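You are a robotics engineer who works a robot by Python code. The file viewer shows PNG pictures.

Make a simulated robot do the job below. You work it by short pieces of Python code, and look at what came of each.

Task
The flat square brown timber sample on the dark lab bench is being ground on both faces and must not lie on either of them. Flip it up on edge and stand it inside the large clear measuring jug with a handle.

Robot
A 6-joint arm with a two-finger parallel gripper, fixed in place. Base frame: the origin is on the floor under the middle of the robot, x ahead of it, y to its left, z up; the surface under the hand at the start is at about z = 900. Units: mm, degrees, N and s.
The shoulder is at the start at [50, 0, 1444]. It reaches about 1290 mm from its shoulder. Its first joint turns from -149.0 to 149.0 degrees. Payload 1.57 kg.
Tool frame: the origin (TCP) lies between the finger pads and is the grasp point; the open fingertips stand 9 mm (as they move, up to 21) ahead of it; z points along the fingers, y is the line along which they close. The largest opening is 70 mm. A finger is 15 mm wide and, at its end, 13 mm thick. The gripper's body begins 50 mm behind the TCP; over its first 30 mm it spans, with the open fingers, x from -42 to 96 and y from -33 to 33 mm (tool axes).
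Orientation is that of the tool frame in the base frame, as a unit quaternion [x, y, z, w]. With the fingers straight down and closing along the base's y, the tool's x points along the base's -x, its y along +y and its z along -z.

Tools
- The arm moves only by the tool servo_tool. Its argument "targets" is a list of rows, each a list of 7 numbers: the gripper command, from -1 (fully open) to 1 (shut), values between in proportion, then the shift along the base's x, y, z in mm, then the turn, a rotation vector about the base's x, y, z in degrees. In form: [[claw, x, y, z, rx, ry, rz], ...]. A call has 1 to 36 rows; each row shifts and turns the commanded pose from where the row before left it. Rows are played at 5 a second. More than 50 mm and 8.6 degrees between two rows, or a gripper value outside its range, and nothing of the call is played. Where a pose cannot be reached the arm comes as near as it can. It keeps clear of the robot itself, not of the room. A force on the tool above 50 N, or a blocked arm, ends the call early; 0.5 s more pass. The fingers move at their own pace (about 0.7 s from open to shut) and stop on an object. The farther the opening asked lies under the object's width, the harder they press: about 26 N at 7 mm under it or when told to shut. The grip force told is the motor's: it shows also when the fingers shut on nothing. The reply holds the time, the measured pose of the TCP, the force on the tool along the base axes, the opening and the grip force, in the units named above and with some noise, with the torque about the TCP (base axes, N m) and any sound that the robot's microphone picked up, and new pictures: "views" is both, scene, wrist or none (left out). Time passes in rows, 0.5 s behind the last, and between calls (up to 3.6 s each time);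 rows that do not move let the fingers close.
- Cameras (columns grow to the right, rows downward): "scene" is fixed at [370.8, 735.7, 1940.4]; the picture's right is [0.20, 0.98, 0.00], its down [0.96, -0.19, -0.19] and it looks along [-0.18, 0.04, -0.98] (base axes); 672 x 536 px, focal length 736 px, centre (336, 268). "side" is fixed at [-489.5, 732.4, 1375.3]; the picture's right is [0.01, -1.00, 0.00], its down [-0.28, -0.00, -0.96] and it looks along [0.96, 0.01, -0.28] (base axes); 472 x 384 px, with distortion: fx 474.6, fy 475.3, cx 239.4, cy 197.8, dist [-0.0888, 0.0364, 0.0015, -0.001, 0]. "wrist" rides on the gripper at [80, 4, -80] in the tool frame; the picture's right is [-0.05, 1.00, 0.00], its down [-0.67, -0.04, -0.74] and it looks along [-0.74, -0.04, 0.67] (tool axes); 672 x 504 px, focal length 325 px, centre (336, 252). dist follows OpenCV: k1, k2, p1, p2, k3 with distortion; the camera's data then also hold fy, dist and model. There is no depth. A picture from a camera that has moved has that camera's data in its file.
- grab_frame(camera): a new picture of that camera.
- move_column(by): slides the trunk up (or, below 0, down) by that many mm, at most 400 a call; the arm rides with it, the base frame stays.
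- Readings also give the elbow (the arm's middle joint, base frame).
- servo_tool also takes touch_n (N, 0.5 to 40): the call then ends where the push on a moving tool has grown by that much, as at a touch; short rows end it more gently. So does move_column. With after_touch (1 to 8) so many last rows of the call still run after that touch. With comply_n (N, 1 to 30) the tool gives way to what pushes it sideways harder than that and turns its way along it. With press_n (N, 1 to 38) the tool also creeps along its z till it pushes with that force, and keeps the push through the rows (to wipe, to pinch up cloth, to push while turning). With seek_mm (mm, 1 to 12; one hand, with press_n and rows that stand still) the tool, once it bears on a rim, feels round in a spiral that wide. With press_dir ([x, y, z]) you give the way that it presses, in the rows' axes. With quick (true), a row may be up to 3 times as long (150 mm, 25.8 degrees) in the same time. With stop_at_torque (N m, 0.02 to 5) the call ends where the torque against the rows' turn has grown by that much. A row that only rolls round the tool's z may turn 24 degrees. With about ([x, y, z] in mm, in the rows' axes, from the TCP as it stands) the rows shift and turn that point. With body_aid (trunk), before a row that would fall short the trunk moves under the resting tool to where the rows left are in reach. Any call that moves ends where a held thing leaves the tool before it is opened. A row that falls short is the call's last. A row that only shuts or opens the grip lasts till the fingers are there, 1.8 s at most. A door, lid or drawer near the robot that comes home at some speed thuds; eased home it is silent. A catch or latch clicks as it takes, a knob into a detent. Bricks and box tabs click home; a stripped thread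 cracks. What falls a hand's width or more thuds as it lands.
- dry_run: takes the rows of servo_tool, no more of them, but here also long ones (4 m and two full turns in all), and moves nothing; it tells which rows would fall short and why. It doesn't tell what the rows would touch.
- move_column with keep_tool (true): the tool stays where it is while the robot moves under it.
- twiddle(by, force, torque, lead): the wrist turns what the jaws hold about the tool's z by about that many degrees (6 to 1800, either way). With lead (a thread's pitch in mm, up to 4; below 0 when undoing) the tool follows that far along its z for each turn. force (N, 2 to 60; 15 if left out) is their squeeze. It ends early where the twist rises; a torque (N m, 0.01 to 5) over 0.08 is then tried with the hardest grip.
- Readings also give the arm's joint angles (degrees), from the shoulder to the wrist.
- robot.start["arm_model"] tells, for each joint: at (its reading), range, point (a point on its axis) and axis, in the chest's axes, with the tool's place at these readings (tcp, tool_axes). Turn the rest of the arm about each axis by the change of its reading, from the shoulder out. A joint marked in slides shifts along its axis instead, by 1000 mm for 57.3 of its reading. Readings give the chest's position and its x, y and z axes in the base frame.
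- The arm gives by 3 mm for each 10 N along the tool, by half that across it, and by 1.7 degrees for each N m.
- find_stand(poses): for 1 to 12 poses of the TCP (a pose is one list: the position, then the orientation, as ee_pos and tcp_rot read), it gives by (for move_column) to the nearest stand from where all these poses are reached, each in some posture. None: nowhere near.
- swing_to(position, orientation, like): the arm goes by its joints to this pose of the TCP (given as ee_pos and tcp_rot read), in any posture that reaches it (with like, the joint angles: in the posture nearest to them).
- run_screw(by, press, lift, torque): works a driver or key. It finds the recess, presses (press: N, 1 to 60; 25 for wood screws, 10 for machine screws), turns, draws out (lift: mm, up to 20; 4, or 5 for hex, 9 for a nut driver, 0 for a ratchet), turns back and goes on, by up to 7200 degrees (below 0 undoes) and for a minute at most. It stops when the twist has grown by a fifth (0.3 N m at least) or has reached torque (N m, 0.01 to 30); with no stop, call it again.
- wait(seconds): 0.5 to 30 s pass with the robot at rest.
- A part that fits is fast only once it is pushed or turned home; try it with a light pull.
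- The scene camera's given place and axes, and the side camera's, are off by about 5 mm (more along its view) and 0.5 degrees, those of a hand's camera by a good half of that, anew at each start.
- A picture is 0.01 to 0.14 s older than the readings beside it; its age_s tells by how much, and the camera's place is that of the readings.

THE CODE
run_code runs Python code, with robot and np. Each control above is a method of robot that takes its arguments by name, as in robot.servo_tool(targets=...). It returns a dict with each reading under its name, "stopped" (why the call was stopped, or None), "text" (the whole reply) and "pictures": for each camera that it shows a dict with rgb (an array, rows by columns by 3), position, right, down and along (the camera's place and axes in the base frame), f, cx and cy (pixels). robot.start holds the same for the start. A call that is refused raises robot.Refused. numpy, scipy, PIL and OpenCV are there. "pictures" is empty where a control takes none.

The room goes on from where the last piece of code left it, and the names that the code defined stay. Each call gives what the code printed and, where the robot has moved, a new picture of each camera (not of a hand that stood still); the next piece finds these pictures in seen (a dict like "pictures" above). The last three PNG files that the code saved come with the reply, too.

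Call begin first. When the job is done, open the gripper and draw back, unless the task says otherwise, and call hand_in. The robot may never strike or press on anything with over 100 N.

Request:
begin()

```text
The code runs in /workdir/runs/start0.
t: 0.0
ee_pos: [379.3, 578.0, 1257.9]
tcp_rot: [0.0, 1.0, 0.0, 0.0]
contact_force: [-0.2, 0.2, 1.1]
torque: [0.0, 0.03, -0.01]
grip_width: 69.7
grasp_force: 0.1
joint angles: [-60.3, 0.0, 5.6, 5.0, 0.0, -90.0, 60.3]
elbow: [329.5, 491.3, 1444.3]
trunk travel left (down, up): [-939.0, 31.0]
chest position: [-0.5, 0.4, 1443.9]
chest axes: [[1.0, 0.0, 0.0001], [0.0, 1.0, -0.0001], [-0.0001, 0.0001, 1.0]]
at 0 s; pictures: scene, wrist, side
```

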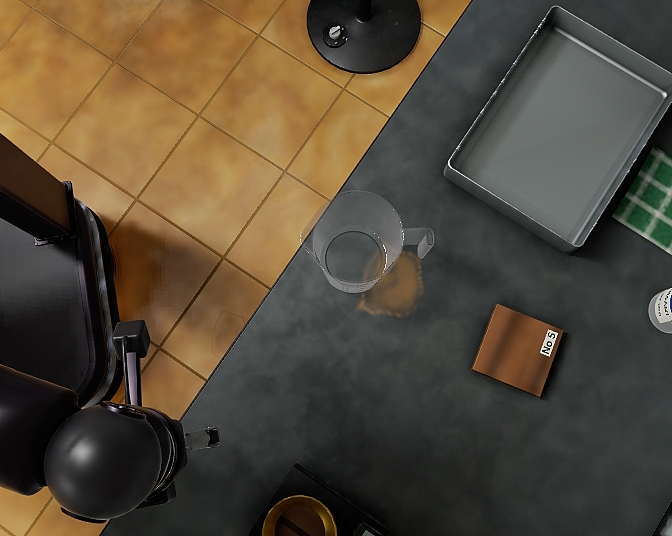

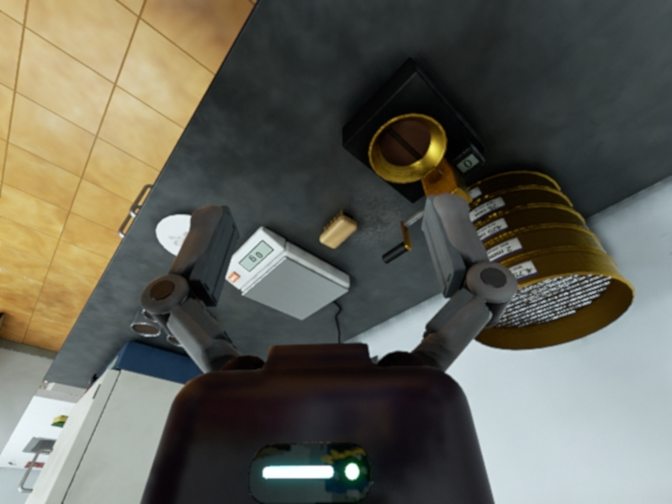

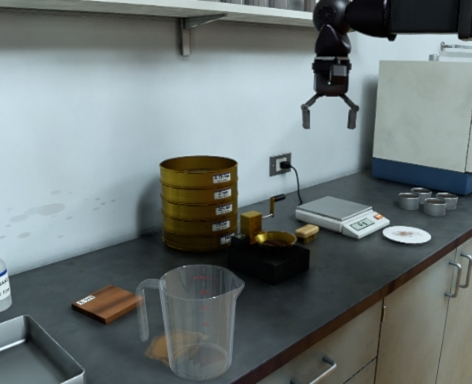

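```python
import cv2, json
from PIL import Image
s=robot.start
for k,v in s.items():
    if k!='pictures': print(k, v)
for k,p in s['pictures'].items():
    print(k,{a:b for a,b in p.items() if a!='rgb'})
def save(name,rgb,box=None,scale=3):
    im=Image.fromarray(rgb)
    if box: im=im.crop(box)
    im=im.resize((int(im.width*scale),int(im.height*scale)),Image.BICUBIC)
    im.save(name)
save('a.png',s['pictures']['scene']['rgb'],(280,160,600,420),4)
save('b.png',s['pictures']['side']['rgb'],(40,230,280,384),5)
```

```text
stopped None
text t: 0.0
ee_pos: [379.3, 578.0, 1257.9]
tcp_rot: [0.0, 1.0, 0.0, 0.0]
contact_force: [-0.2, 0.2, 1.1]
torque: [0.0, 0.03, -0.01]
grip_width: 69.7
grasp_force: 0.1
joint angles: [-60.3, 0.0, 5.6, 5.0, 0.0, -90.0, 60.3]
elbow: [329.5, 491.3, 1444.3]
trunk travel left (down, up): [-939.0, 31.0]
chest position: [-0.5, 0.4, 1443.9]
chest axes: [[1.0, 0.0, 0.0001], [0.0, 1.0, -0.0001], [-0.0001, 0.0001, 1.0]]
t 0.0
ee_pos [379.3, 578.0, 1257.9]
tcp_rot [0.0, 1.0, 0.0, 0.0]
contact_force [-0.2, 0.2, 1.1]
torque [0.0, 0.03, -0.01]
grip_width 69.7
grasp_force 0.1
joint angles [-60.3, 0.0, 5.6, 5.0, 0.0, -90.0, 60.3]
elbow [329.5, 491.3, 1444.3]
trunk travel left (down, up) [-939.0, 31.0]
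chest position [-0.5, 0.4, 1443.9]
chest axes [[1.0, 0.0, 0.0001], [0.0, 1.0, -0.0001], [-0.0001, 0.0001, 1.0]]
arm_model {'at': [-60.35, 0.01, 5.59, 5.04, -0.01, -90.0, 60.35], 'range': [[-147.0, 147.0], [0.0, 0.0], [0.0, 18.0], [0.0, 18.0], [-164.0, 164.0], [-115.0, 115.0], [-172.0, 172.0]], 'point': [[50.2, -0.1, -109.9], [50.2, -0.1, 0.1], [276.5, 397.5, 0.1], [330.0, 491.3, 0.1], [330.0, 491.3, 0.1], [379.4, 578.3, 0.1], [379.4, 578.3, -64.9]], 'axis': [[-0.0001, 0.0001, -1.0], [0.0, 0.0, 0.0], [0.4947, 0.8691, 0.0], [0.4947, 0.8691, 0.0], [0.4947, 0.8691, 0.0], [0.8691, -0.4947, -0.0001], [-0.0001, 0.0, -1.0]], 'slides': [False, False, True, True, False, False, False], 'tcp': [379.4, 578.3, -186.0], 'tool_axes': [[-1.0, 0.0, 0.0001], [0.0, 1.0, 0.0], [-0.0001, 0.0, -1.0]]}
scene {'position': array([ 370.8,  735.7, 1940.4]), 'right': array([0.1964, 0.9805, 0.    ]), 'down': array([ 0.9635, -0.193 , -0.1855]), 'along': array([-0.1819,  0.0364, -0.9826]), 'f': 736.3, 'cx': 336.0, 'cy': 268.0, 'age_s': 0.047}
wrist {'position': array([ 297.7,  583.1, 1337. ]), 'right': array([0.055 , 0.9985, 0.0011]), 'down': array([ 0.6665, -0.0375,  0.7445]), 'along': array([ 0.7435, -0.0403, -0.6675]), 'f': 324.7, 'cx': 336.0, 'cy': 252.0, 'age_s': 0.032}
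side {'position': array([-489.5,  732.4, 1375.3]), 'right': array([ 0.0111, -0.9999,  0.    ]), 'down': array([-0.2819, -0.0031, -0.9594]), 'along': array([ 0.9594,  0.0106, -0.282 ]), 'f': 474.6, 'cx': 239.4, 'cy': 197.8, 'fy': 475.3, 'dist': array([-0.0888,  0.0364,  0.0015, -0.001 ,  0.    ]), 'model': 'radial', 'age_s': 0.051}
at 0 s; pictures: a.png, b.png
```

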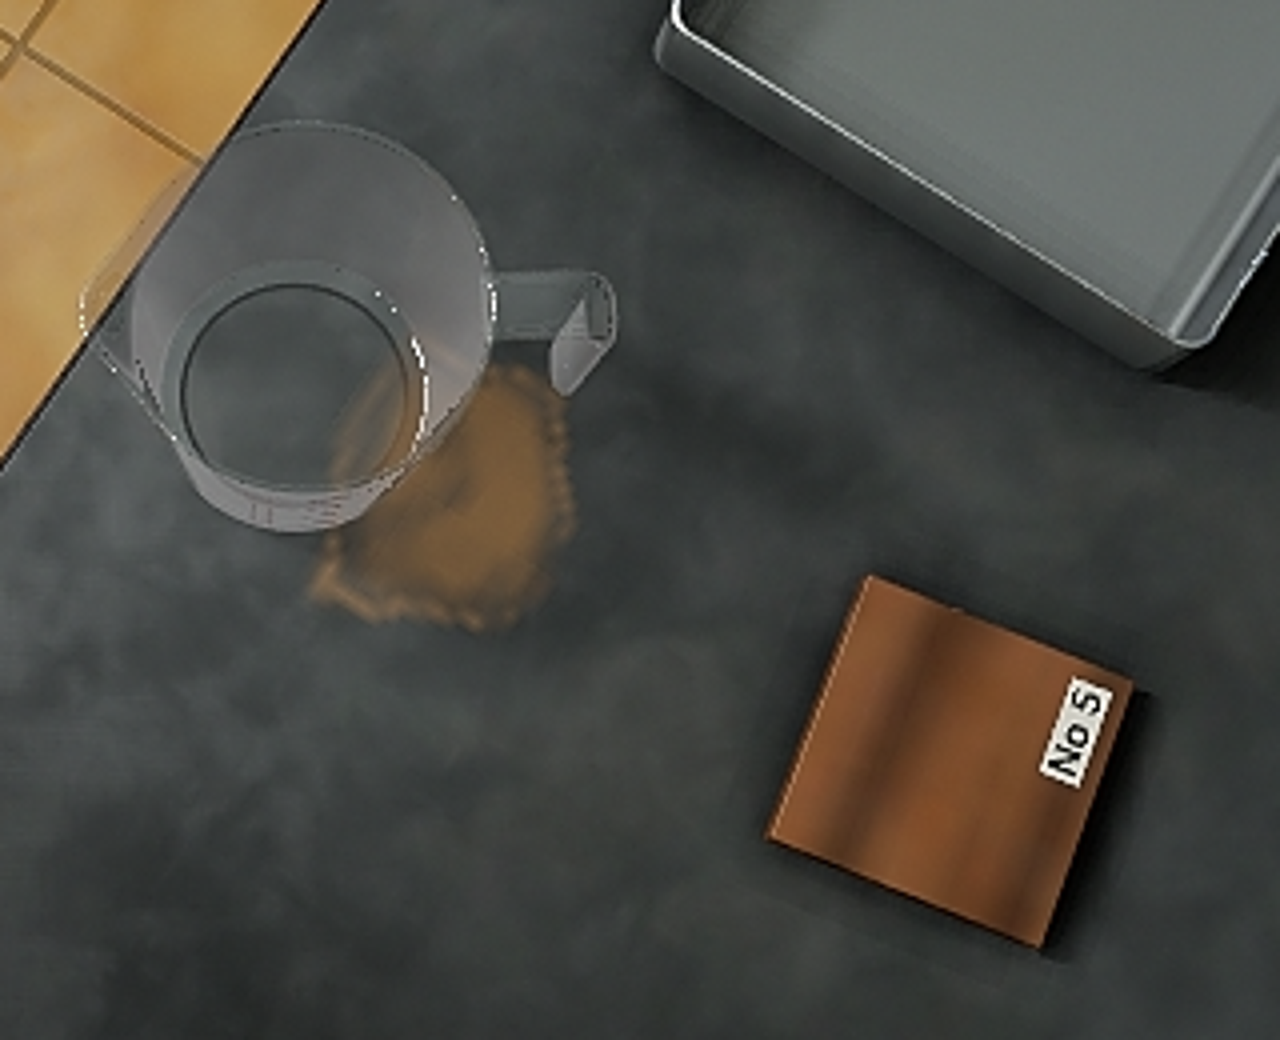

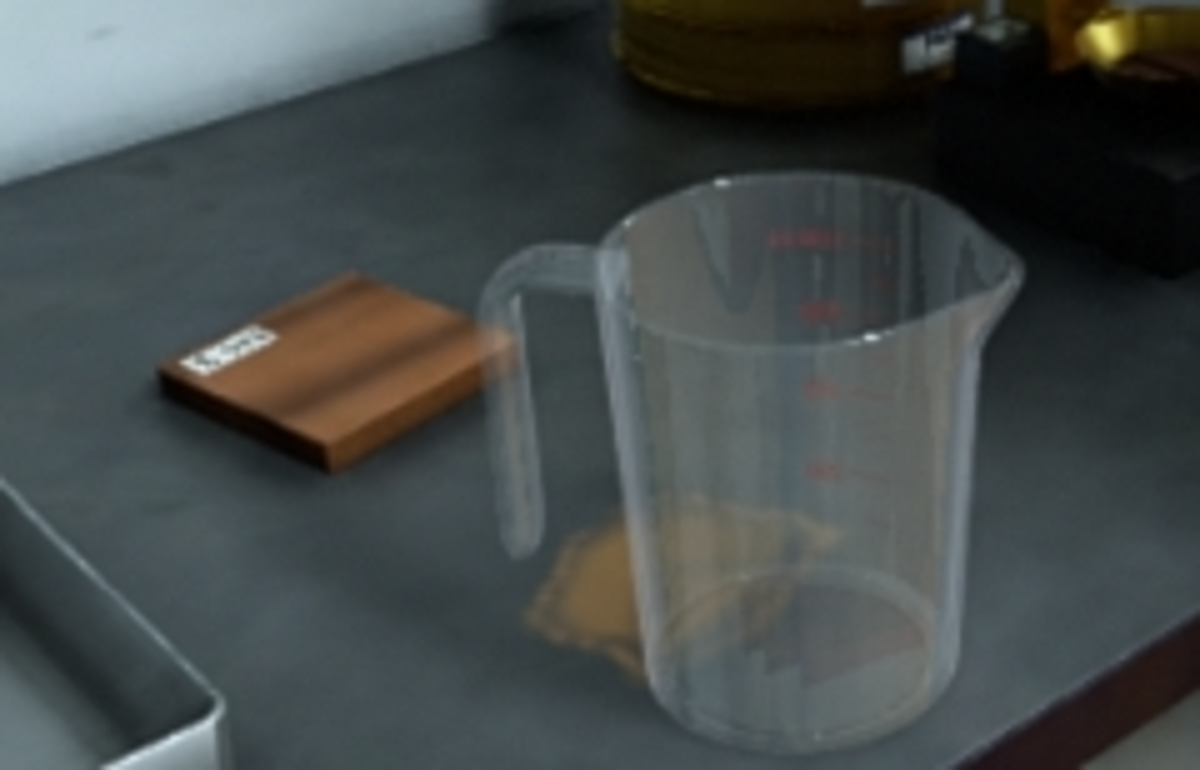

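```python
def ray(p,u,v):
    if 'dist' in p:
        K=np.array([[p['f'],0,p['cx']],[0,p['fy'],p['cy']],[0,0,1]])
        x,y=cv2.undistortPoints(np.array([[[u,v]]],float),K,np.array(p['dist'])).ravel()
    else:
        x=(u-p['cx'])/p['f'];y=(v-p['cy'])/p['f']
    d=np.array(p['along'])+x*np.array(p['right'])+y*np.array(p['down'])
    return np.array(p['position'],float),d/np.linalg.norm(d)
def onz(p,u,v,z):
    o,d=ray(p,u,v);return o+d*(z-o[2])/d[2]
def proj(p,X):
    X=np.array(X,float)-p['position']
    c=np.array([X@p['right'],X@p['down'],X@p['along']])
    if 'dist' in p:
        K=np.array([[p['f'],0,p['cx']],[0,p['fy'],p['cy']],[0,0,1]])
        return cv2.projectPoints(c[None],np.zeros(3),np.zeros(3),K,np.array(p['dist']))[0].ravel()
    return np.array([p['cx']+p['f']*c[0]/c[2],p['cy']+p['f']*c[1]/c[2]])
def tri(*obs):
    A=np.zeros((3,3));b=np.zeros(3);R=[]
    for p,u,v in obs:
        o,d=ray(p,u,v);M=np.eye(3)-np.outer(d,d);A+=M;b+=M@o;R.append((o,M))
    X=np.linalg.solve(A,b)
    return X.round(1),[round(float(np.linalg.norm(M@(X-o))),1) for o,M in R]
np.set_printoptions(suppress=True,precision=2)
S0=s['pictures']['scene'];D0=s['pictures']['side']
a=lambda x,y:(280+x/4,160+y/4); b=lambda x,y:(40+x/5,230+y/5)
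cs=[a(869,576),a(1134,682),a(1042,948),a(770,835)]
cd=[b(328,445),b(160,368),b(352,273),b(520,337)]
for c,d in zip(cs,cd): print(tri((S0,*c),(D0,*d)), onz(S0,*c,914))
print('spout',tri((S0,*a(80,315)),(D0,*b(1024,268))))
print('handle bottom',tri((S0,*a(567,393)),(D0,*b(520,558))))
for uv in [(471,0),(330,203),(270,290),(207,381),(100,535)]: print('edge',onz(S0,*uv,900))
for uv in [b(950,765),b(1200,595),(472,229)]: print('edge side',onz(D0,*uv,900))
for z in (1040,1050,1060):
  print(z,[onz(S0,*a(*uv),z) for uv in [(310,122),(492,310),(310,490),(132,310)]])
print([onz(S0,*a(*uv),902) for uv in [(295,260),(428,395),(295,532),(162,395)]])
print([onz(S0,*a(*uv),902) for uv in [(295,285),(408,395),(182,395)]])
```

```text
(array([275.8, 986.4, 916.8]), [1.2, 1.2]) [275.81 985.86 914.  ]
(array([ 330.1, 1068.2,  917.3]), [1.5, 1.5]) [ 330.26 1067.75  914.  ]
(array([ 412.3, 1014.1,  917.9]), [1.4, 1.4]) [ 412.72 1013.67  914.  ]
(array([356.8, 931.2, 918.7]), [1.1, 1.1]) [356.9  930.97 914.  ]
spout (array([ 160.8,  731.8, 1049.2]), [0.4, 0.4])
handle bottom (array([192.5, 896.6, 924.9]), [2.2, 2.2])
edge [-193.79 1061.35  900.  ]
edge [ 81.63 784.64 900.  ]
edge [191.06 675.42 900.  ]
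edge [300.37 565.91 900.  ]
edge [474.4  390.98 900.  ]
edge side [121.23 753.47 900.  ]
edge side [211.72 670.51 900.  ]
edge side [810.4   58.55 900.  ]
1040 [array([ 111.29,  815.49, 1040.  ]), array([ 182.45,  859.1 , 1040.  ]), array([ 227.29,  791.6 , 1040.  ]), array([ 160.28,  748.41, 1040.  ])]
1050 [array([ 114.17,  814.6 , 1050.  ]), array([ 184.54,  857.73, 1050.  ]), array([ 228.89,  790.98, 1050.  ]), array([ 162.61,  748.27, 1050.  ])]
1060 [array([ 117.05,  813.72, 1060.  ]), array([ 186.63,  856.36, 1060.  ]), array([ 230.48,  790.36, 1060.  ]), array([ 164.95,  748.13, 1060.  ])]
[array([121.36, 811.9 , 902.  ]), array([179.7 , 848.77, 902.  ]), array([219.12, 791.86, 902.  ]), array([160.91, 754.96, 902.  ])]
[array([130.49, 810.03, 902.  ]), array([178.29, 841.72, 902.  ]), array([162.32, 762.02, 902.  ])]
at 0 s; pictures: none, as the robot has not moved
```

```python
from scipy.spatial.transform import Rotation as Rot
U=np.array([0.706,-0.708,0]);U/=np.linalg.norm(U);N=np.array([-U[1],U[0],0])
N0=612.
def un(X): X=np.array(X);return np.array([X@U,X@N-N0,X[2]])
def xyz(u,n,z): return U*u+N*(n+N0)+np.array([0,0,z])
W0=s['pictures']['wrist']
for uv in [(471,0),(330,203),(270,290),(207,381),(100,535)]: print('edge',un(onz(S0,*uv,900)))
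for uv in [(257,0),(200,110),(100,275),(42,380)]: print('edge wrist',un(onz(W0,*uv,900)))
print('wall',[un(onz(D0,*uv,900)) for uv in [(20,272),(100,250),(150,236),(360,172)]])
print('wall w',[un(onz(W0,*uv,900)) for uv in [(670,177),(590,217),(340,342)]])
print('grinder corner',tri((S0,297,464),(W0,410,58)), un(tri((S0,297,464),(W0,410,58))[0]))
print('grinder base',[un(onz(D0,*uv,900)) for uv in [(228,268),(276,286),(309,273)]])
print('sieve front',[un(onz(D0,*uv,900)) for uv in [(163,240),(199,252),(236,240)]])
print('sieve front w',[un(onz(W0,*uv,900)) for uv in [(520,171),(560,183)]])
print('tray',[un(onz(S0,*uv,900)) for uv in [(444,176),(569,253)]])
print('stain',[un(onz(S0,*uv,900)) for uv in [(357,309),(402,317),(424,288),(415,253)]])
print('sample',[un(onz(S0,*c,916)) for c in cs])
print('jug',un([171,803,900]))
for uv in [(185,55),(185,18),(225,16),(100,0),(315,25)]:
    o,d=ray(D0,*uv)
    print(uv,[un(o+d*((n+N0-o@N)/(d@N))) for n in (600,400)])
save('a.png',D0['rgb'],(230,0,472,160),5)
save('b.png',S0['rgb'],(0,300,300,536),4)
```

```text
edge [-888.39    0.2   900.  ]
edge [-497.97   -0.16  900.  ]
edge [-343.36    0.2   900.  ]
edge [-188.63    0.29  900.  ]
edge [ 58.12  -0.01 900.  ]
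edge wrist [-86.82   0.46 900.  ]
edge wrist [ 68.24   6.83 900.  ]
edge wrist [560.06   2.6  900.  ]
edge wrist [1375.78   10.51  900.  ]
wall [array([-533.9 ,  635.04,  900.  ]), array([-329.73,  625.56,  900.  ]), array([-177.87,  620.14,  900.  ]), array([925.02, 634.02, 900.  ])]
wall w [array([-332.31,  615.43,  900.  ]), array([-216.02,  614.35,  900.  ]), array([444.67, 608.2 , 900.  ])]
grinder corner (array([436.9, 666.8, 900.1]), [2.0, 2.0]) [-163.67  168.2   900.1 ]
grinder base [array([-164.99,  314.05,  900.  ]), array([-153.47,  172.86,  900.  ]), array([-49.94, 162.6 , 900.  ])]
sieve front [array([-169.51,  569.76,  900.  ]), array([-152.29,  436.62,  900.  ]), array([-26.38, 430.83, 900.  ])]
sieve front w [array([-176.63,  424.93,  900.  ]), array([-209.63,  496.09,  900.  ])]
tray [array([-625.44,  116.51,  900.  ]), array([-627.62,  328.29,  900.  ])]
stain [array([-389.65,  118.72,  900.  ]), array([-415.62,  178.16,  900.  ]), array([-468.16,  181.74,  900.  ]), array([-504.1 ,  143.45,  900.  ])]
sample [array([-502.87,  279.21,  916.  ]), array([-522.36,  375.4 ,  916.  ]), array([-426.04,  395.56,  916.  ]), array([-406.93,  297.83,  916.  ])]
jug [-447.87   76.09  900.  ]
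(185, 55) [array([ -51.38,  600.  , 1386.86]), array([-207.49,  400.  , 1384.64])]
(185, 18) [array([ -48.24,  600.  , 1481.76]), array([-204.94,  400.  , 1461.31])]
(225, 16) [array([  94.96,  600.  , 1494.86]), array([ -89.24,  400.  , 1471.9 ])]
(100, 0) [array([-292.83,  600.  , 1509.62]), array([-402.57,  400.  , 1483.82])]
(315, 25) [array([ 514.78,  600.  , 1491.46]), array([ 249.95,  400.  , 1469.15])]
at 0 s; pictures: a.png, b.png
```

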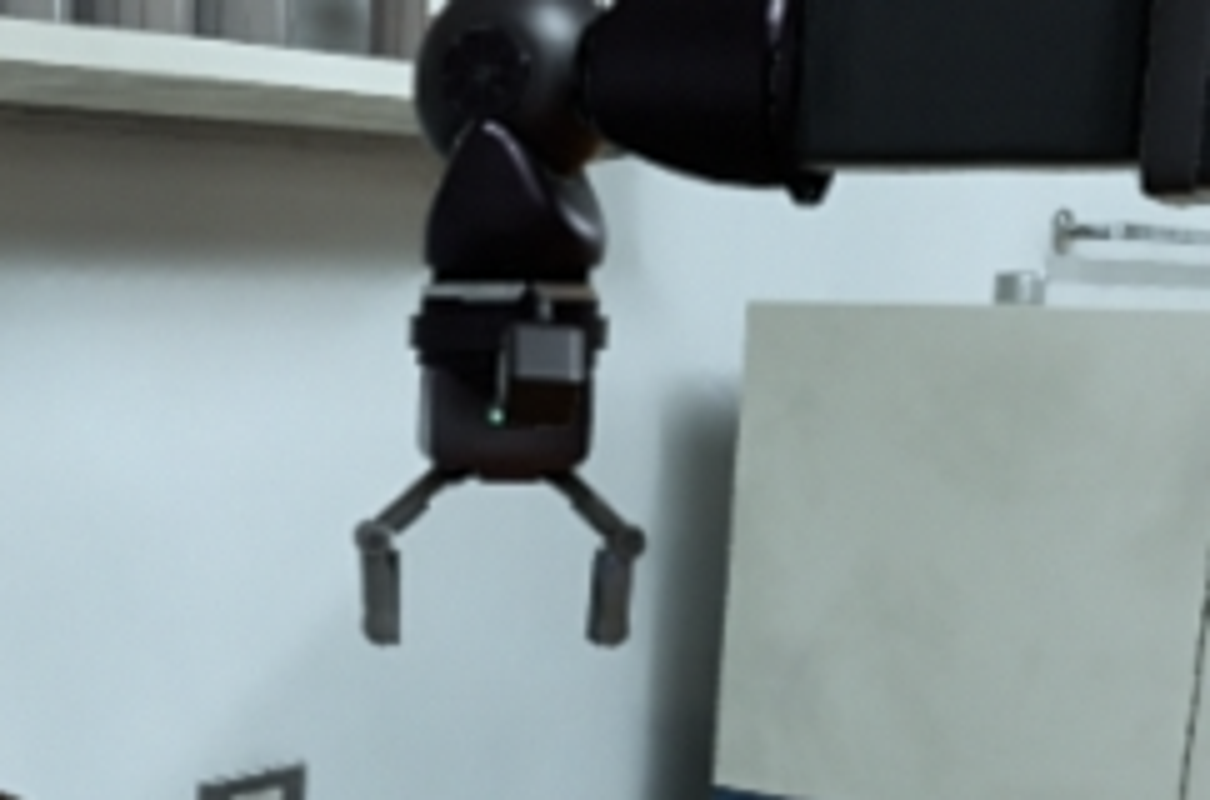

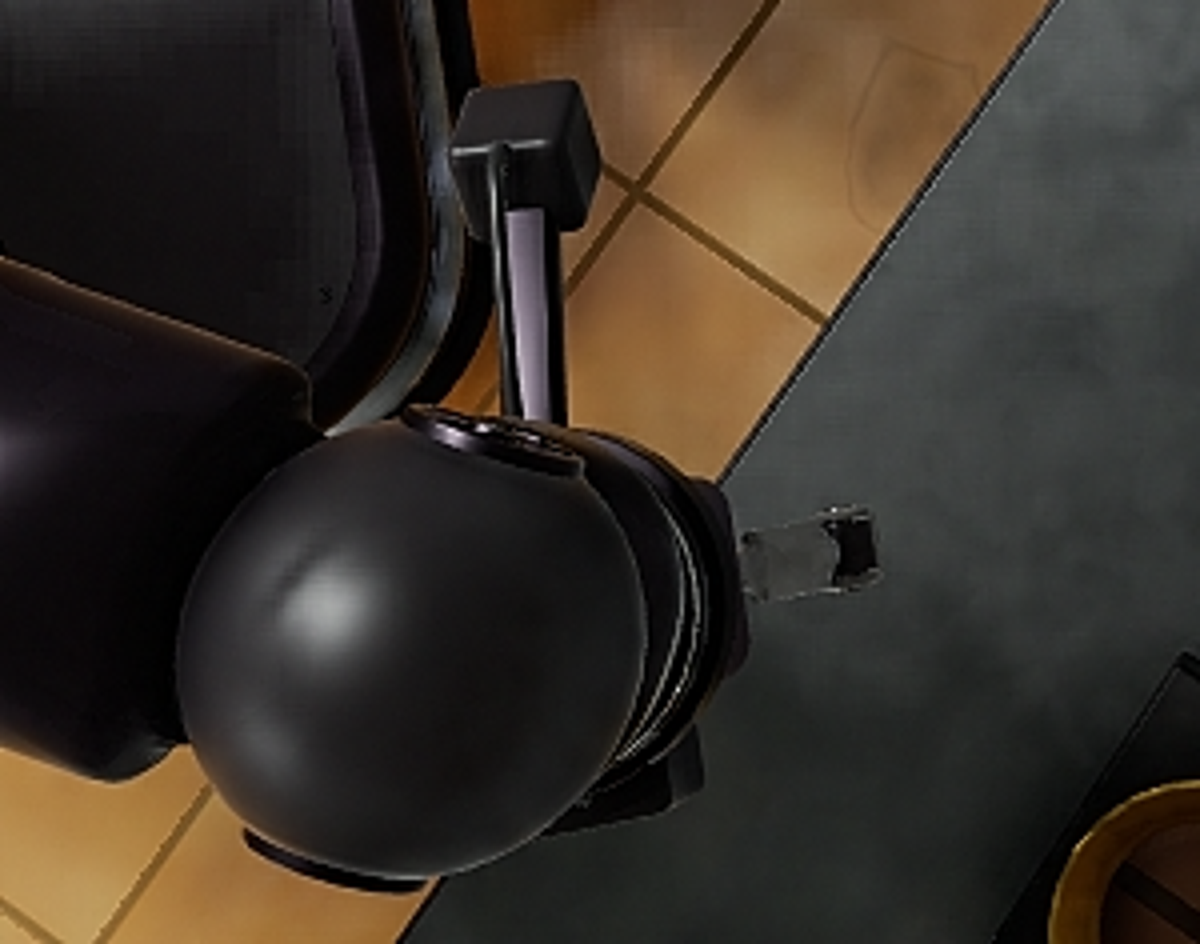

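```python
st={'r':robot.start,'p':np.array(robot.start['ee_pos'],float),'R':Rot.from_quat(robot.start['tcp_rot']),'g':-1.}
def Rdown(thx):
    t=np.radians(thx);x=np.array([np.cos(t),np.sin(t),0]);z=np.array([0,0,-1.]);return Rot.from_matrix(np.c_[x,np.cross(z,x),z])
def rows_to(p,R,g,step=30,ang=6,p0=None,R0=None):
    p0=st['p'] if p0 is None else p0;R0=st['R'] if R0 is None else R0
    d=np.array(p,float)-p0;rv=np.degrees((R*R0.inv()).as_rotvec())
    n=max(1,int(np.ceil(max(np.linalg.norm(d)/step,np.linalg.norm(rv)/ang))))
    return [[float(g),*map(float,d/n),*map(float,rv/n)] for _ in range(n)]
def show(r):
    R=Rot.from_quat(r['tcp_rot']).as_matrix()
    print('t',r['t'],'stop',r['stopped'],'pos',r['ee_pos'],'un',un(r['ee_pos']),'F',r['contact_force'],'T',r['torque'],'w',r['grip_width'],'gf',r['grasp_force'],'q',r['joint angles'])
    for l in r['text'].split('\n'):
        if any(k in l.lower() for k in('sound','short','heard','thud','click')): print('   !',l)
def sync(r):
    st['p']=np.array(r['ee_pos'],float);st['R']=Rot.from_quat(r['tcp_rot'])
def go(p=None,R=None,g=None,step=30,ang=6,**kw):
    p=st['p'] if p is None else np.array(p,float);R=st['R'] if R is None else R;g=st['g'] if g is None else g
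    rows=rows_to(p,R,g,step,ang);st['g']=g
    for i in range(0,len(rows),36):
        r=robot.servo_tool(targets=rows[i:i+36],**kw);st['r']=r
        if r['stopped']:
            sync(r);show(r);return r
    st['p']=p;st['R']=R;show(r);return r
p=xyz(-400,-20,1200);R=Rdown(270)
print(robot.dry_run(targets=rows_to(p,R,-1))['text'])
r=go(p,R)
print(r['text'])
```

```text
would fall short: row 1, 2, 3, 4, 5, 6, 7, 8, 9, 10, 11, 12, 13, 14, 15 (row 1: the arm can't take that pose from this posture; short by 10.0 mm and 3.0 degrees; no clear posture reaches the last pose from here; with body_aid the robot looks for a place from which the rows are in reach)
t 0.6 stop None pos [370.6, 582.6, 1257.7] un [-150.86   61.8  1257.7 ] F [0.2, 0.7, 0.1] T [-0.01, 0.03, 0.0] w 69.7 gf 0.1 q [-61.1, 0.0, 5.6, 5.0, -0.1, -90.0, 58.1]
   ! out of reach, approached as far as the arm can: row 1 (row 1: the arm can't take that pose from this posture; short by 10.0 mm and 3.0 degrees)
t: 0.6
ee_pos: [370.6, 582.6, 1257.7]
tcp_rot: [-0.026, 1.0, -0.001, 0.001]
contact_force: [0.2, 0.7, 0.1]
torque: [-0.01, 0.03, 0.0]
grip_width: 69.7
grasp_force: 0.1
joint angles: [-61.1, 0.0, 5.6, 5.0, -0.1, -90.0, 58.1]
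elbow: [322.2, 495.0, 1443.4]
out of reach, approached as far as the arm can: row 1 (row 1: the arm can't take that pose from this posture; short by 10.0 mm and 3.0 degrees)
joints allow a turn about the tool's z of: [110.0, -230.0]
trunk travel left (down, up): [-939.0, 31.0]
chest position: [-0.9, 0.6, 1443.9]
chest axes: [[1.0, 0.0, 0.0005], [0.0, 1.0, -0.0002], [-0.0005, 0.0002, 1.0]]
at 1 s; pictures: scene, wrist, side
```

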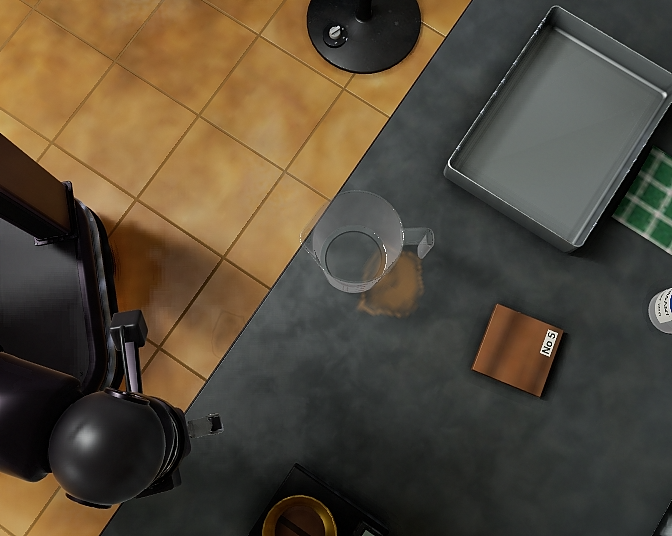

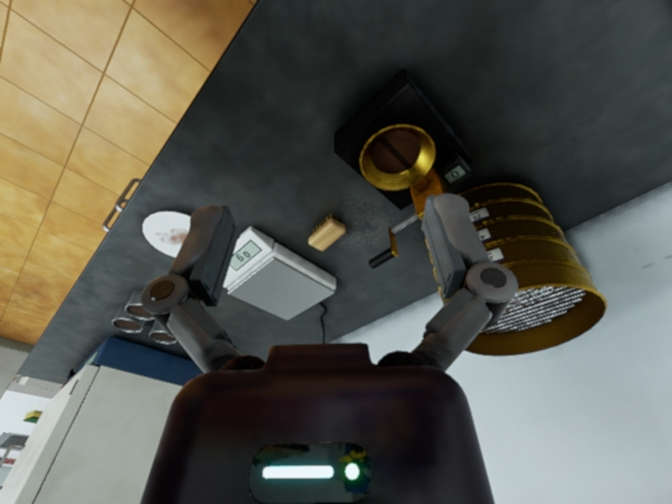

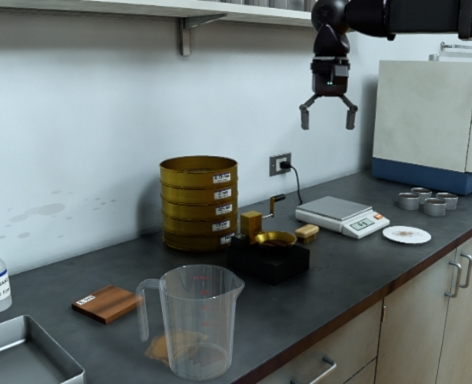

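```python
sync(r)
p0=st['p'].copy()
print(robot.dry_run(targets=rows_to(xyz(-400,-20,p0[2]),Rdown(270),-1))['text'])
print(robot.dry_run(targets=rows_to(xyz(-400,-20,p0[2]),st['R'],-1))['text'])
print(robot.dry_run(targets=[[-1,0,0,-2,0,0,0]]*10)['text'])
print(robot.dry_run(targets=[[-1,0,0,0,0,0,5]]*10)['text'])
print(robot.dry_run(targets=[[-1,0,0,0,0,5,0]]*10)['text'])
print(robot.find_stand(poses=[[*map(float,xyz(-400,-20,1200)),*map(float,Rdown(270).as_quat())]]))
```

```text
every row is in reach
every row is in reach
would fall short: row 2, 4, 6, 8, 10 (row 2: the arm can't take that pose from this posture; short by 4.0 mm and 0.0 degrees; no clear posture reaches the last pose from here; with body_aid the robot looks for a place from which the rows are in reach)
every row is in reach
would fall short: row 3, 8, 9, 10 (row 3: the arm can't take that pose from this posture; short by 3.0 mm and 5.0 degrees; no clear posture reaches the last pose from here; with body_aid the robot looks for a place from which the rows are in reach)
{'stopped': None, 'text': 'by: None', 'by': None, 'pictures': {}}
at 1 s; pictures: scene, wrist, side
```

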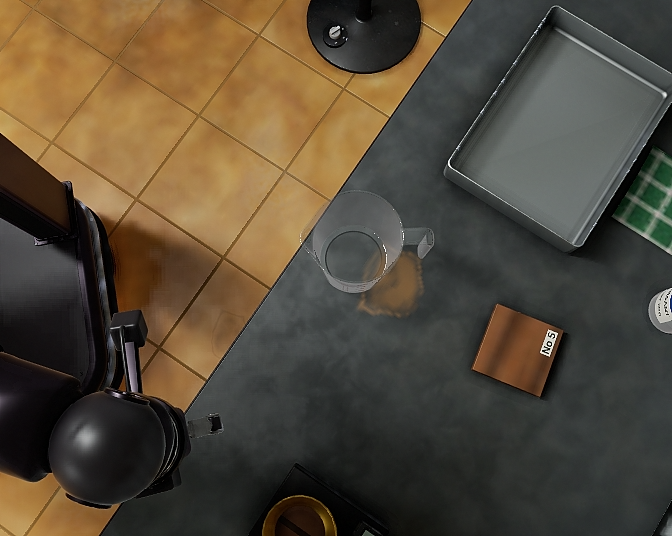

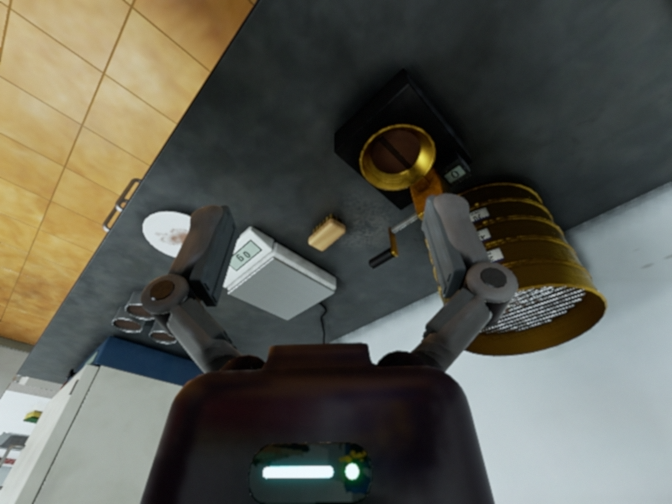

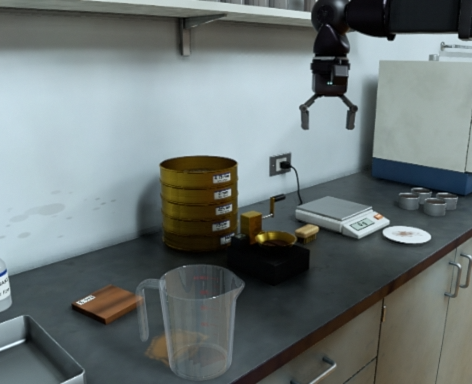

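```python
L=186.0
def wc(p,R): return np.array(p,float)-L*R.as_matrix()[:,2]
def rows_w(p,R,g,step=30,ang=6,p0=None,R0=None):
    """rows that keep the wrist centre's height; p's z is ignored"""
    p0=st['p'] if p0 is None else p0;R0=st['R'] if R0 is None else R0
    w0=wc(p0,R0);w1=wc([p[0],p[1],0],R);w1[2]=w0[2]
    rv=(R*R0.inv()).as_rotvec()
    n=max(1,int(np.ceil(max(np.linalg.norm(w1-w0)/step,np.degrees(np.linalg.norm(rv))/ang))))
    rows=[];pp=p0
    for i in range(1,n+1):
        Ri=Rot.from_rotvec(rv*i/n)*R0;pi=w0+(w1-w0)*i/n+L*Ri.as_matrix()[:,2]
        rows.append([float(g),*map(float,pi-pp),*map(float,np.degrees(rv)/n)]);pp=pi
    return rows,pp
def go(p=None,R=None,g=None,step=30,ang=6,**kw):
    p=st['p'] if p is None else np.array(p,float);R=st['R'] if R is None else R;g=st['g'] if g is None else g
    rows,pe=rows_w(p,R,g,step,ang);st['g']=g
    for i in range(0,len(rows),36):
        r=robot.servo_tool(targets=rows[i:i+36],**kw);st['r']=r
        if r['stopped'] or 'out of reach' in r['text']:
            sync(r);show(r);return r
    st['p']=pe;st['R']=R;show(r);return r
def col(by,**kw):
    r=robot.move_column(by=float(by),**kw);st['r']=r;st['p']=st['p'].copy();st['p'][2]=r['ee_pos'][2];show(r);return r
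r=go(xyz(-400,-20,0),Rdown(270))
r=col(-80)
print(r['text'])
```

```text
t 4.0 stop None pos [134.9, 702.2, 1256.3] un [-401.98  -20.65 1256.3 ] F [0.4, -0.6, -0.2] T [0.03, 0.01, 0.03] w 69.7 gf 0.1 q [-83.1, 0.0, 6.8, 6.3, -0.1, -90.3, -6.8]
t 5.5 stop None pos [136.0, 702.2, 1177.2] un [-401.2   -19.87 1177.2 ] F [-0.2, -0.8, 0.2] T [0.01, -0.01, 0.0] w 69.7 gf 0.0 q [-83.0, 0.0, 6.8, 6.3, -0.1, -90.3, -6.7]
t: 5.5
ee_pos: [136.0, 702.2, 1177.2]
tcp_rot: [-0.706, 0.708, -0.002, -0.001]
contact_force: [-0.2, -0.8, 0.2]
torque: [0.01, -0.01, 0.0]
grip_width: 69.7
grasp_force: 0.0
joint angles: [-83.0, 0.0, 6.8, 6.3, -0.1, -90.3, -6.7]
elbow: [123.3, 601.2, 1364.1]
trunk travel left (down, up): [-859.0, 111.0]
chest position: [-0.2, 0.4, 1364.1]
chest axes: [[1.0, 0.0, 0.0002], [0.0, 1.0, 0.0001], [-0.0002, -0.0001, 1.0]]
at 5 s; pictures: scene, wrist, side
```

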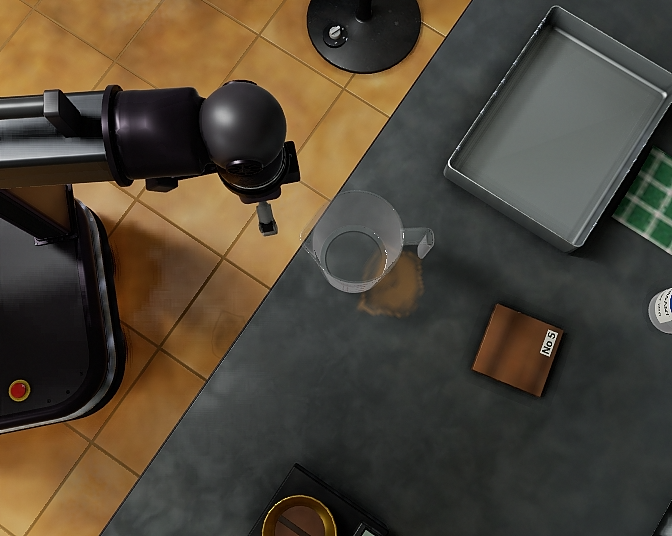

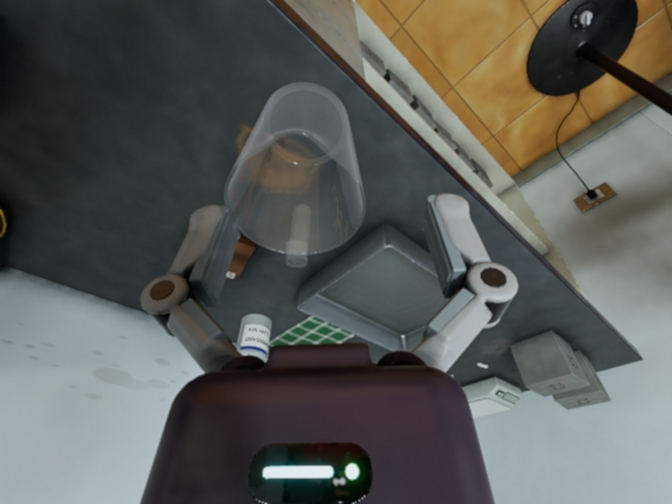

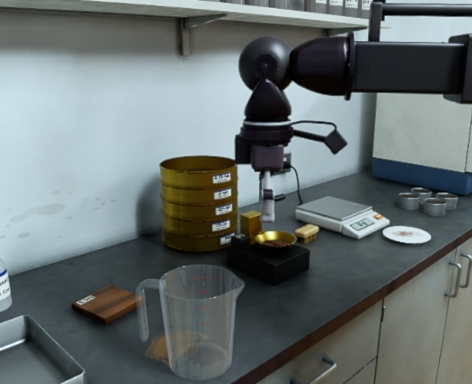

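```python
J=[seen['wrist']]
r=go([165,770,0],Rdown(262));J.append(robot.grab_frame(camera='wrist')['pictures']['wrist'])
r=col(-50);J.append(robot.grab_frame(camera='wrist')['pictures']['wrist'])
r=go([200,800,0],Rdown(180));J.append(robot.grab_frame(camera='wrist')['pictures']['wrist'])
for i in (1,2,3): save(f'j{i}.png',J[i]['rgb'],(176,0,496,280),4)
```

```text
t 6.6 stop None pos [163.4, 770.2, 1176.9] un [-430.01   47.55 1176.9 ] F [0.6, -0.3, 0.1] T [0.0, 0.01, 0.01] w 69.7 gf 0.0 q [-81.7, 0.0, 8.8, 8.3, 0.0, -90.1, -0.1]
t 7.5 stop None pos [163.3, 771.9, 1125.8] un [-431.28   48.68 1125.8 ] F [0.5, 0.1, -0.4] T [0.01, 0.02, 0.01] w 69.7 gf 0.0 q [-81.7, 0.0, 8.8, 8.3, -0.1, -90.0, -0.2]
t 10.7 stop None pos [198.3, 800.8, 1127.2] un [-427.03   93.87 1127.2 ] F [0.2, -0.3, -0.1] T [-0.02, -0.02, -0.01] w 69.7 gf 0.0 q [-79.6, 0.0, 9.8, 9.3, -0.1, -89.9, 79.9]
at 11 s; pictures: scene, wrist, side, j1.png, j2.png, j3.png
```

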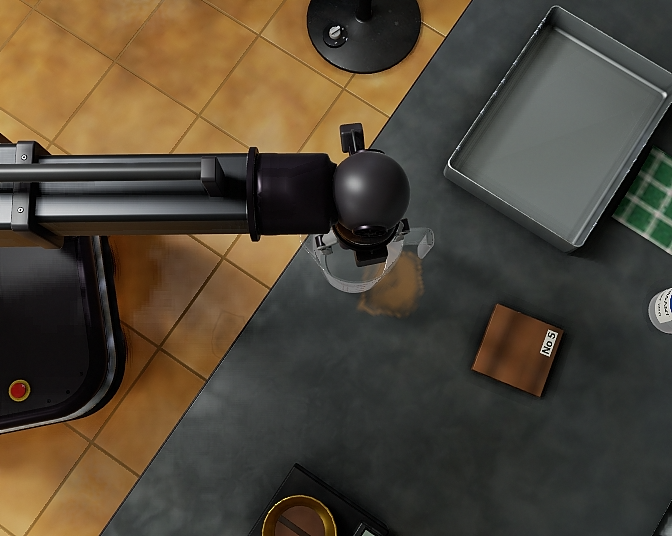

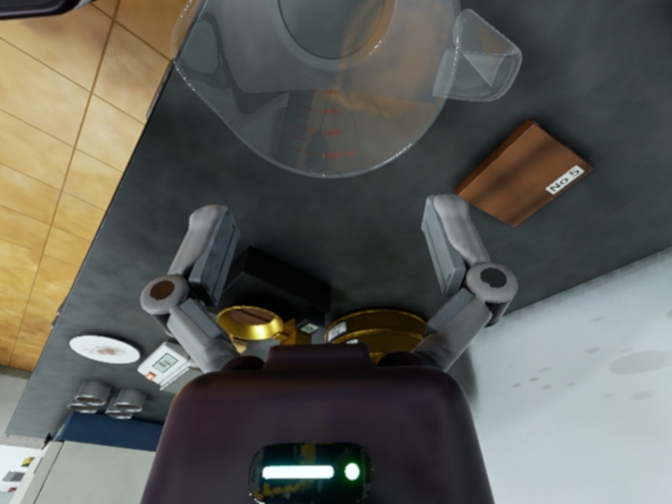

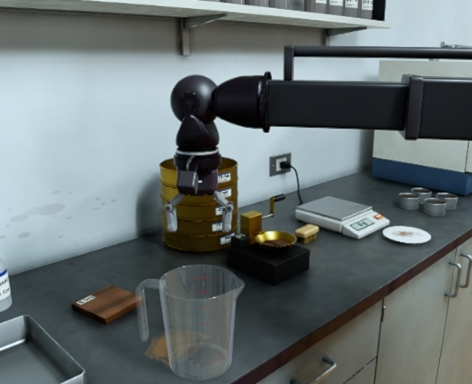

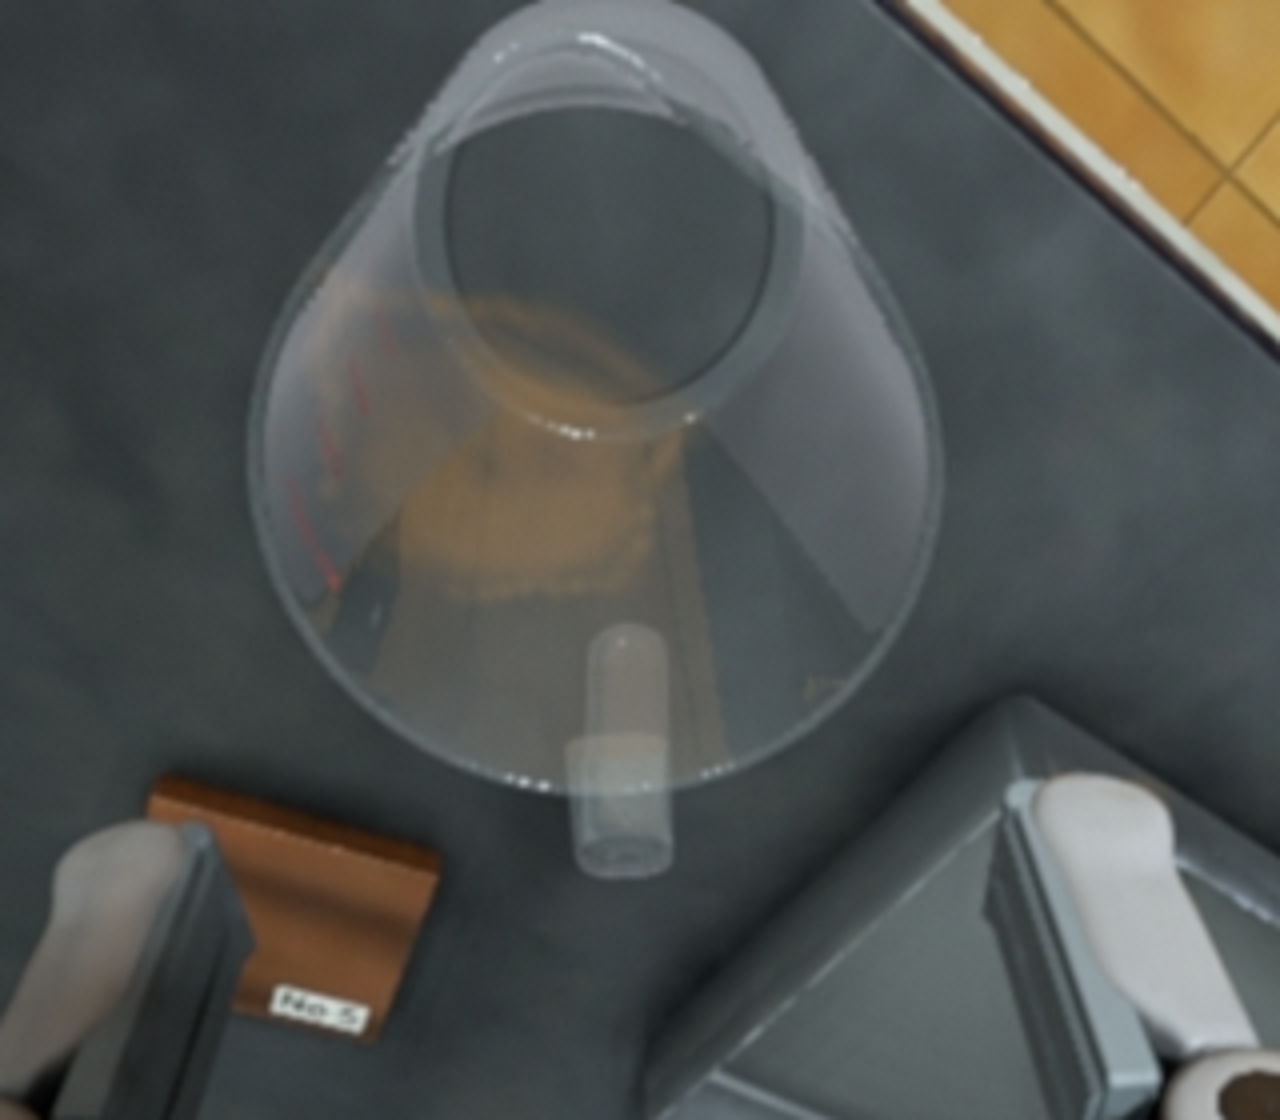

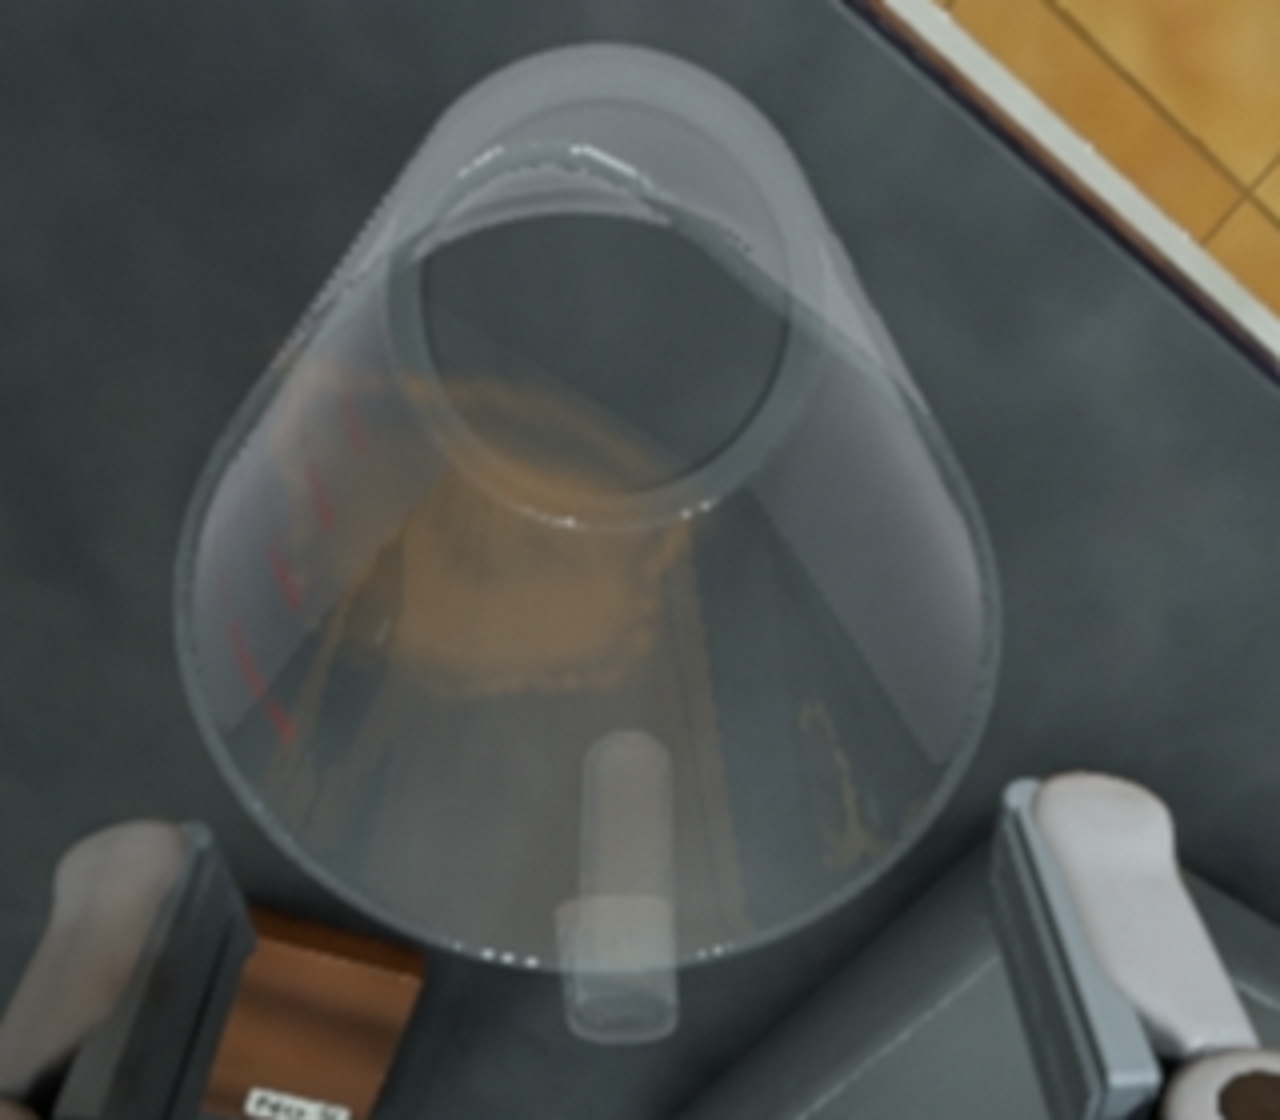

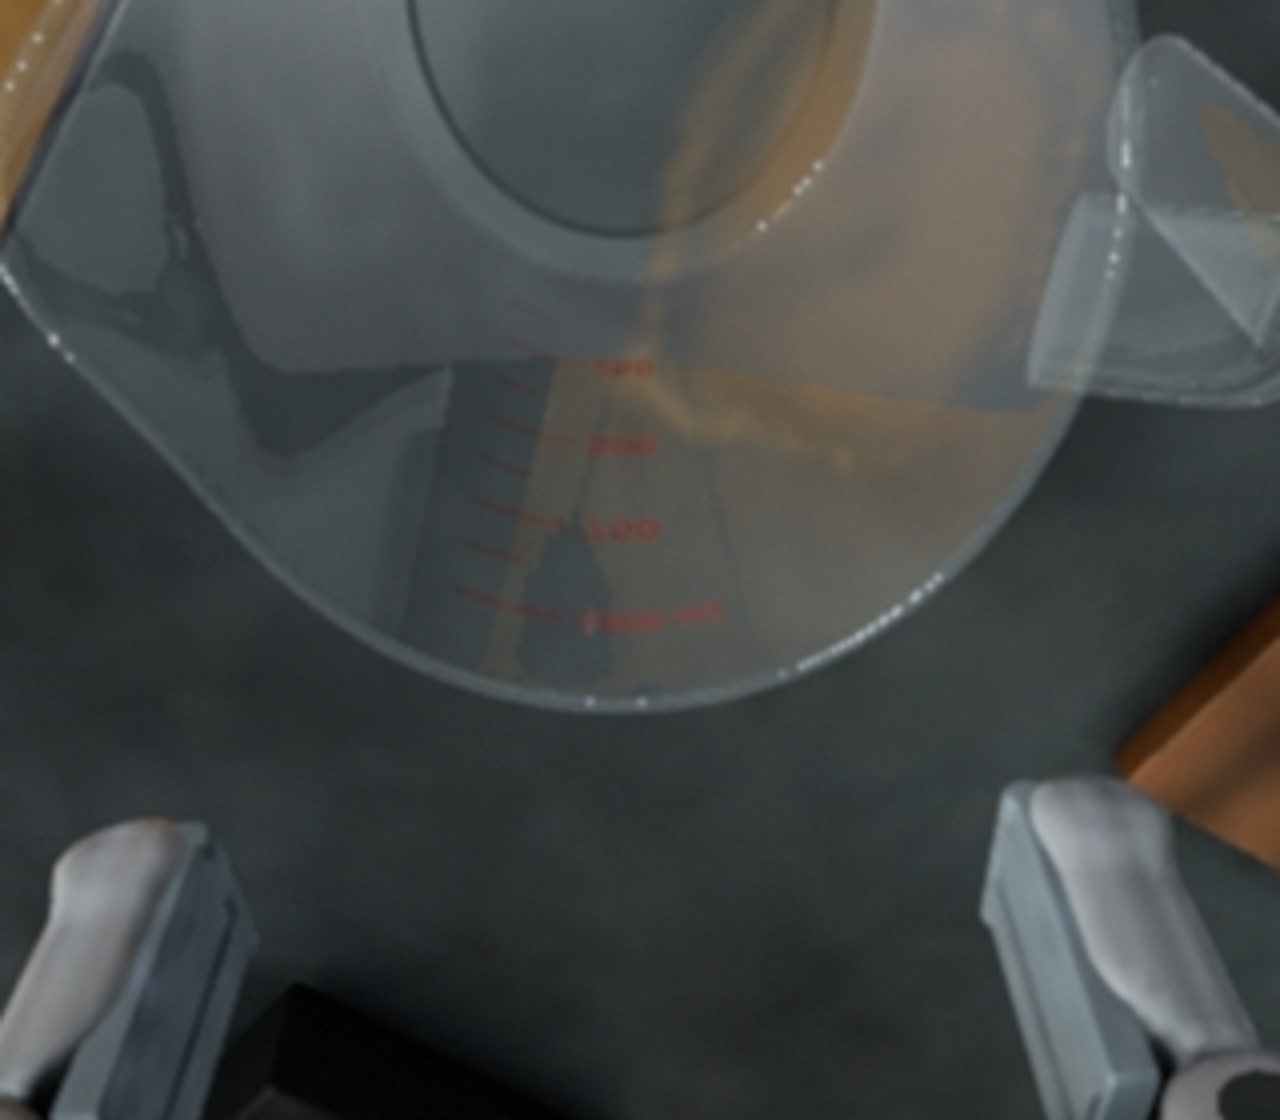

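```python
from scipy.optimize import least_squares
c=lambda x,y:(176+x/4,y/4)
rim={1:[(247,460),(265,560),(330,670),(450,758),(600,795),(760,752),(880,655),(943,480),(925,360),(275,330)],
     2:[(173,610),(200,735),(290,850),(430,938),(600,973),(780,935),(920,825),(1001,610),(975,490),(205,480)],
     3:[(300,605),(450,683),(610,712),(790,680),(950,578),(1050,460),(1100,330)]}
flo={1:[(415,220),(450,340),(520,415),(600,438),(700,415),(775,335),(805,230)],
     2:[(388,290),(420,420),(500,495),(600,528),(710,508),(790,420),(823,300)],
     3:[(368,0),(400,130),(490,230),(620,282),(740,245),(835,150),(878,0)]}
def fit(D,z0,fixz=False):
    def res(x):
        z=z0 if fixz else x[3]
        return [np.linalg.norm(onz(J[i],*c(*uv),z)[:2]-x[:2])-x[2] for i in D for uv in D[i]]
    o=least_squares(res,[171,803,55,z0]);return o.x,np.std(o.fun)
print(fit(rim,1050),fit(flo,903),fit(flo,903,True))
for i in (1,2,3): print(i,fit({i:rim[i]},1050,True),fit({i:flo[i]},903,True))
print('handle',tri((J[1],*c(625,855)),(J[2],*c(622,1015))))
r=go([315,955,0],Rdown(236.4))
K=[robot.grab_frame(camera='wrist')['pictures']['wrist']]
r=col(-60);K.append(robot.grab_frame(camera='wrist')['pictures']['wrist'])
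for i in (0,1): save(f'k{i}.png',K[i]['rgb'],(176,0,496,280),4)
```

```text
(array([ 174.34,  798.96,   58.31, 1045.55]), np.float64(1.0622662788292638)) (array([174.42, 799.67,  46.65, 907.97]), np.float64(1.124902720258911)) (array([174.76, 800.32,  47.83, 903.  ]), np.float64(1.2363602672507048))
1 (array([ 174.22,  795.89,   57.34, 1050.  ]), np.float64(0.4234894230365509)) (array([175.44, 800.68,  47.63, 903.  ]), np.float64(0.3534317417742786))
2 (array([ 173.91,  796.86,   57.13, 1050.  ]), np.float64(0.4991458799543995)) (array([175.62, 801.92,  47.7 , 903.  ]), np.float64(0.5910680263525163))
3 (array([ 169.93,  798.61,   57.52, 1050.  ]), np.float64(0.40109717784240534)) (array([172.12, 799.38,  48.31, 903.  ]), np.float64(0.5201898678622915))
handle (array([ 187.7,  884.3, 1032.6]), [0.0, 0.0])
t 13.1 stop None pos [312.7, 956.0, 1126.1] un [-456.15  284.46 1126.1 ] F [-0.7, -0.1, 0.1] T [0.0, 0.05, -0.01] w 69.7 gf 0.0 q [-74.6, 0.0, 14.9, 14.4, 0.1, -90.1, 18.4]
t 14.4 stop None pos [313.0, 954.6, 1067.3] un [-454.95  283.69 1067.3 ] F [0.1, -0.3, -0.6] T [0.0, -0.01, -0.05] w 69.7 gf 0.0 q [-74.6, 0.0, 14.9, 14.4, 0.1, -90.1, 18.4]
at 14 s; pictures: scene, wrist, side, k0.png, k1.png
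```

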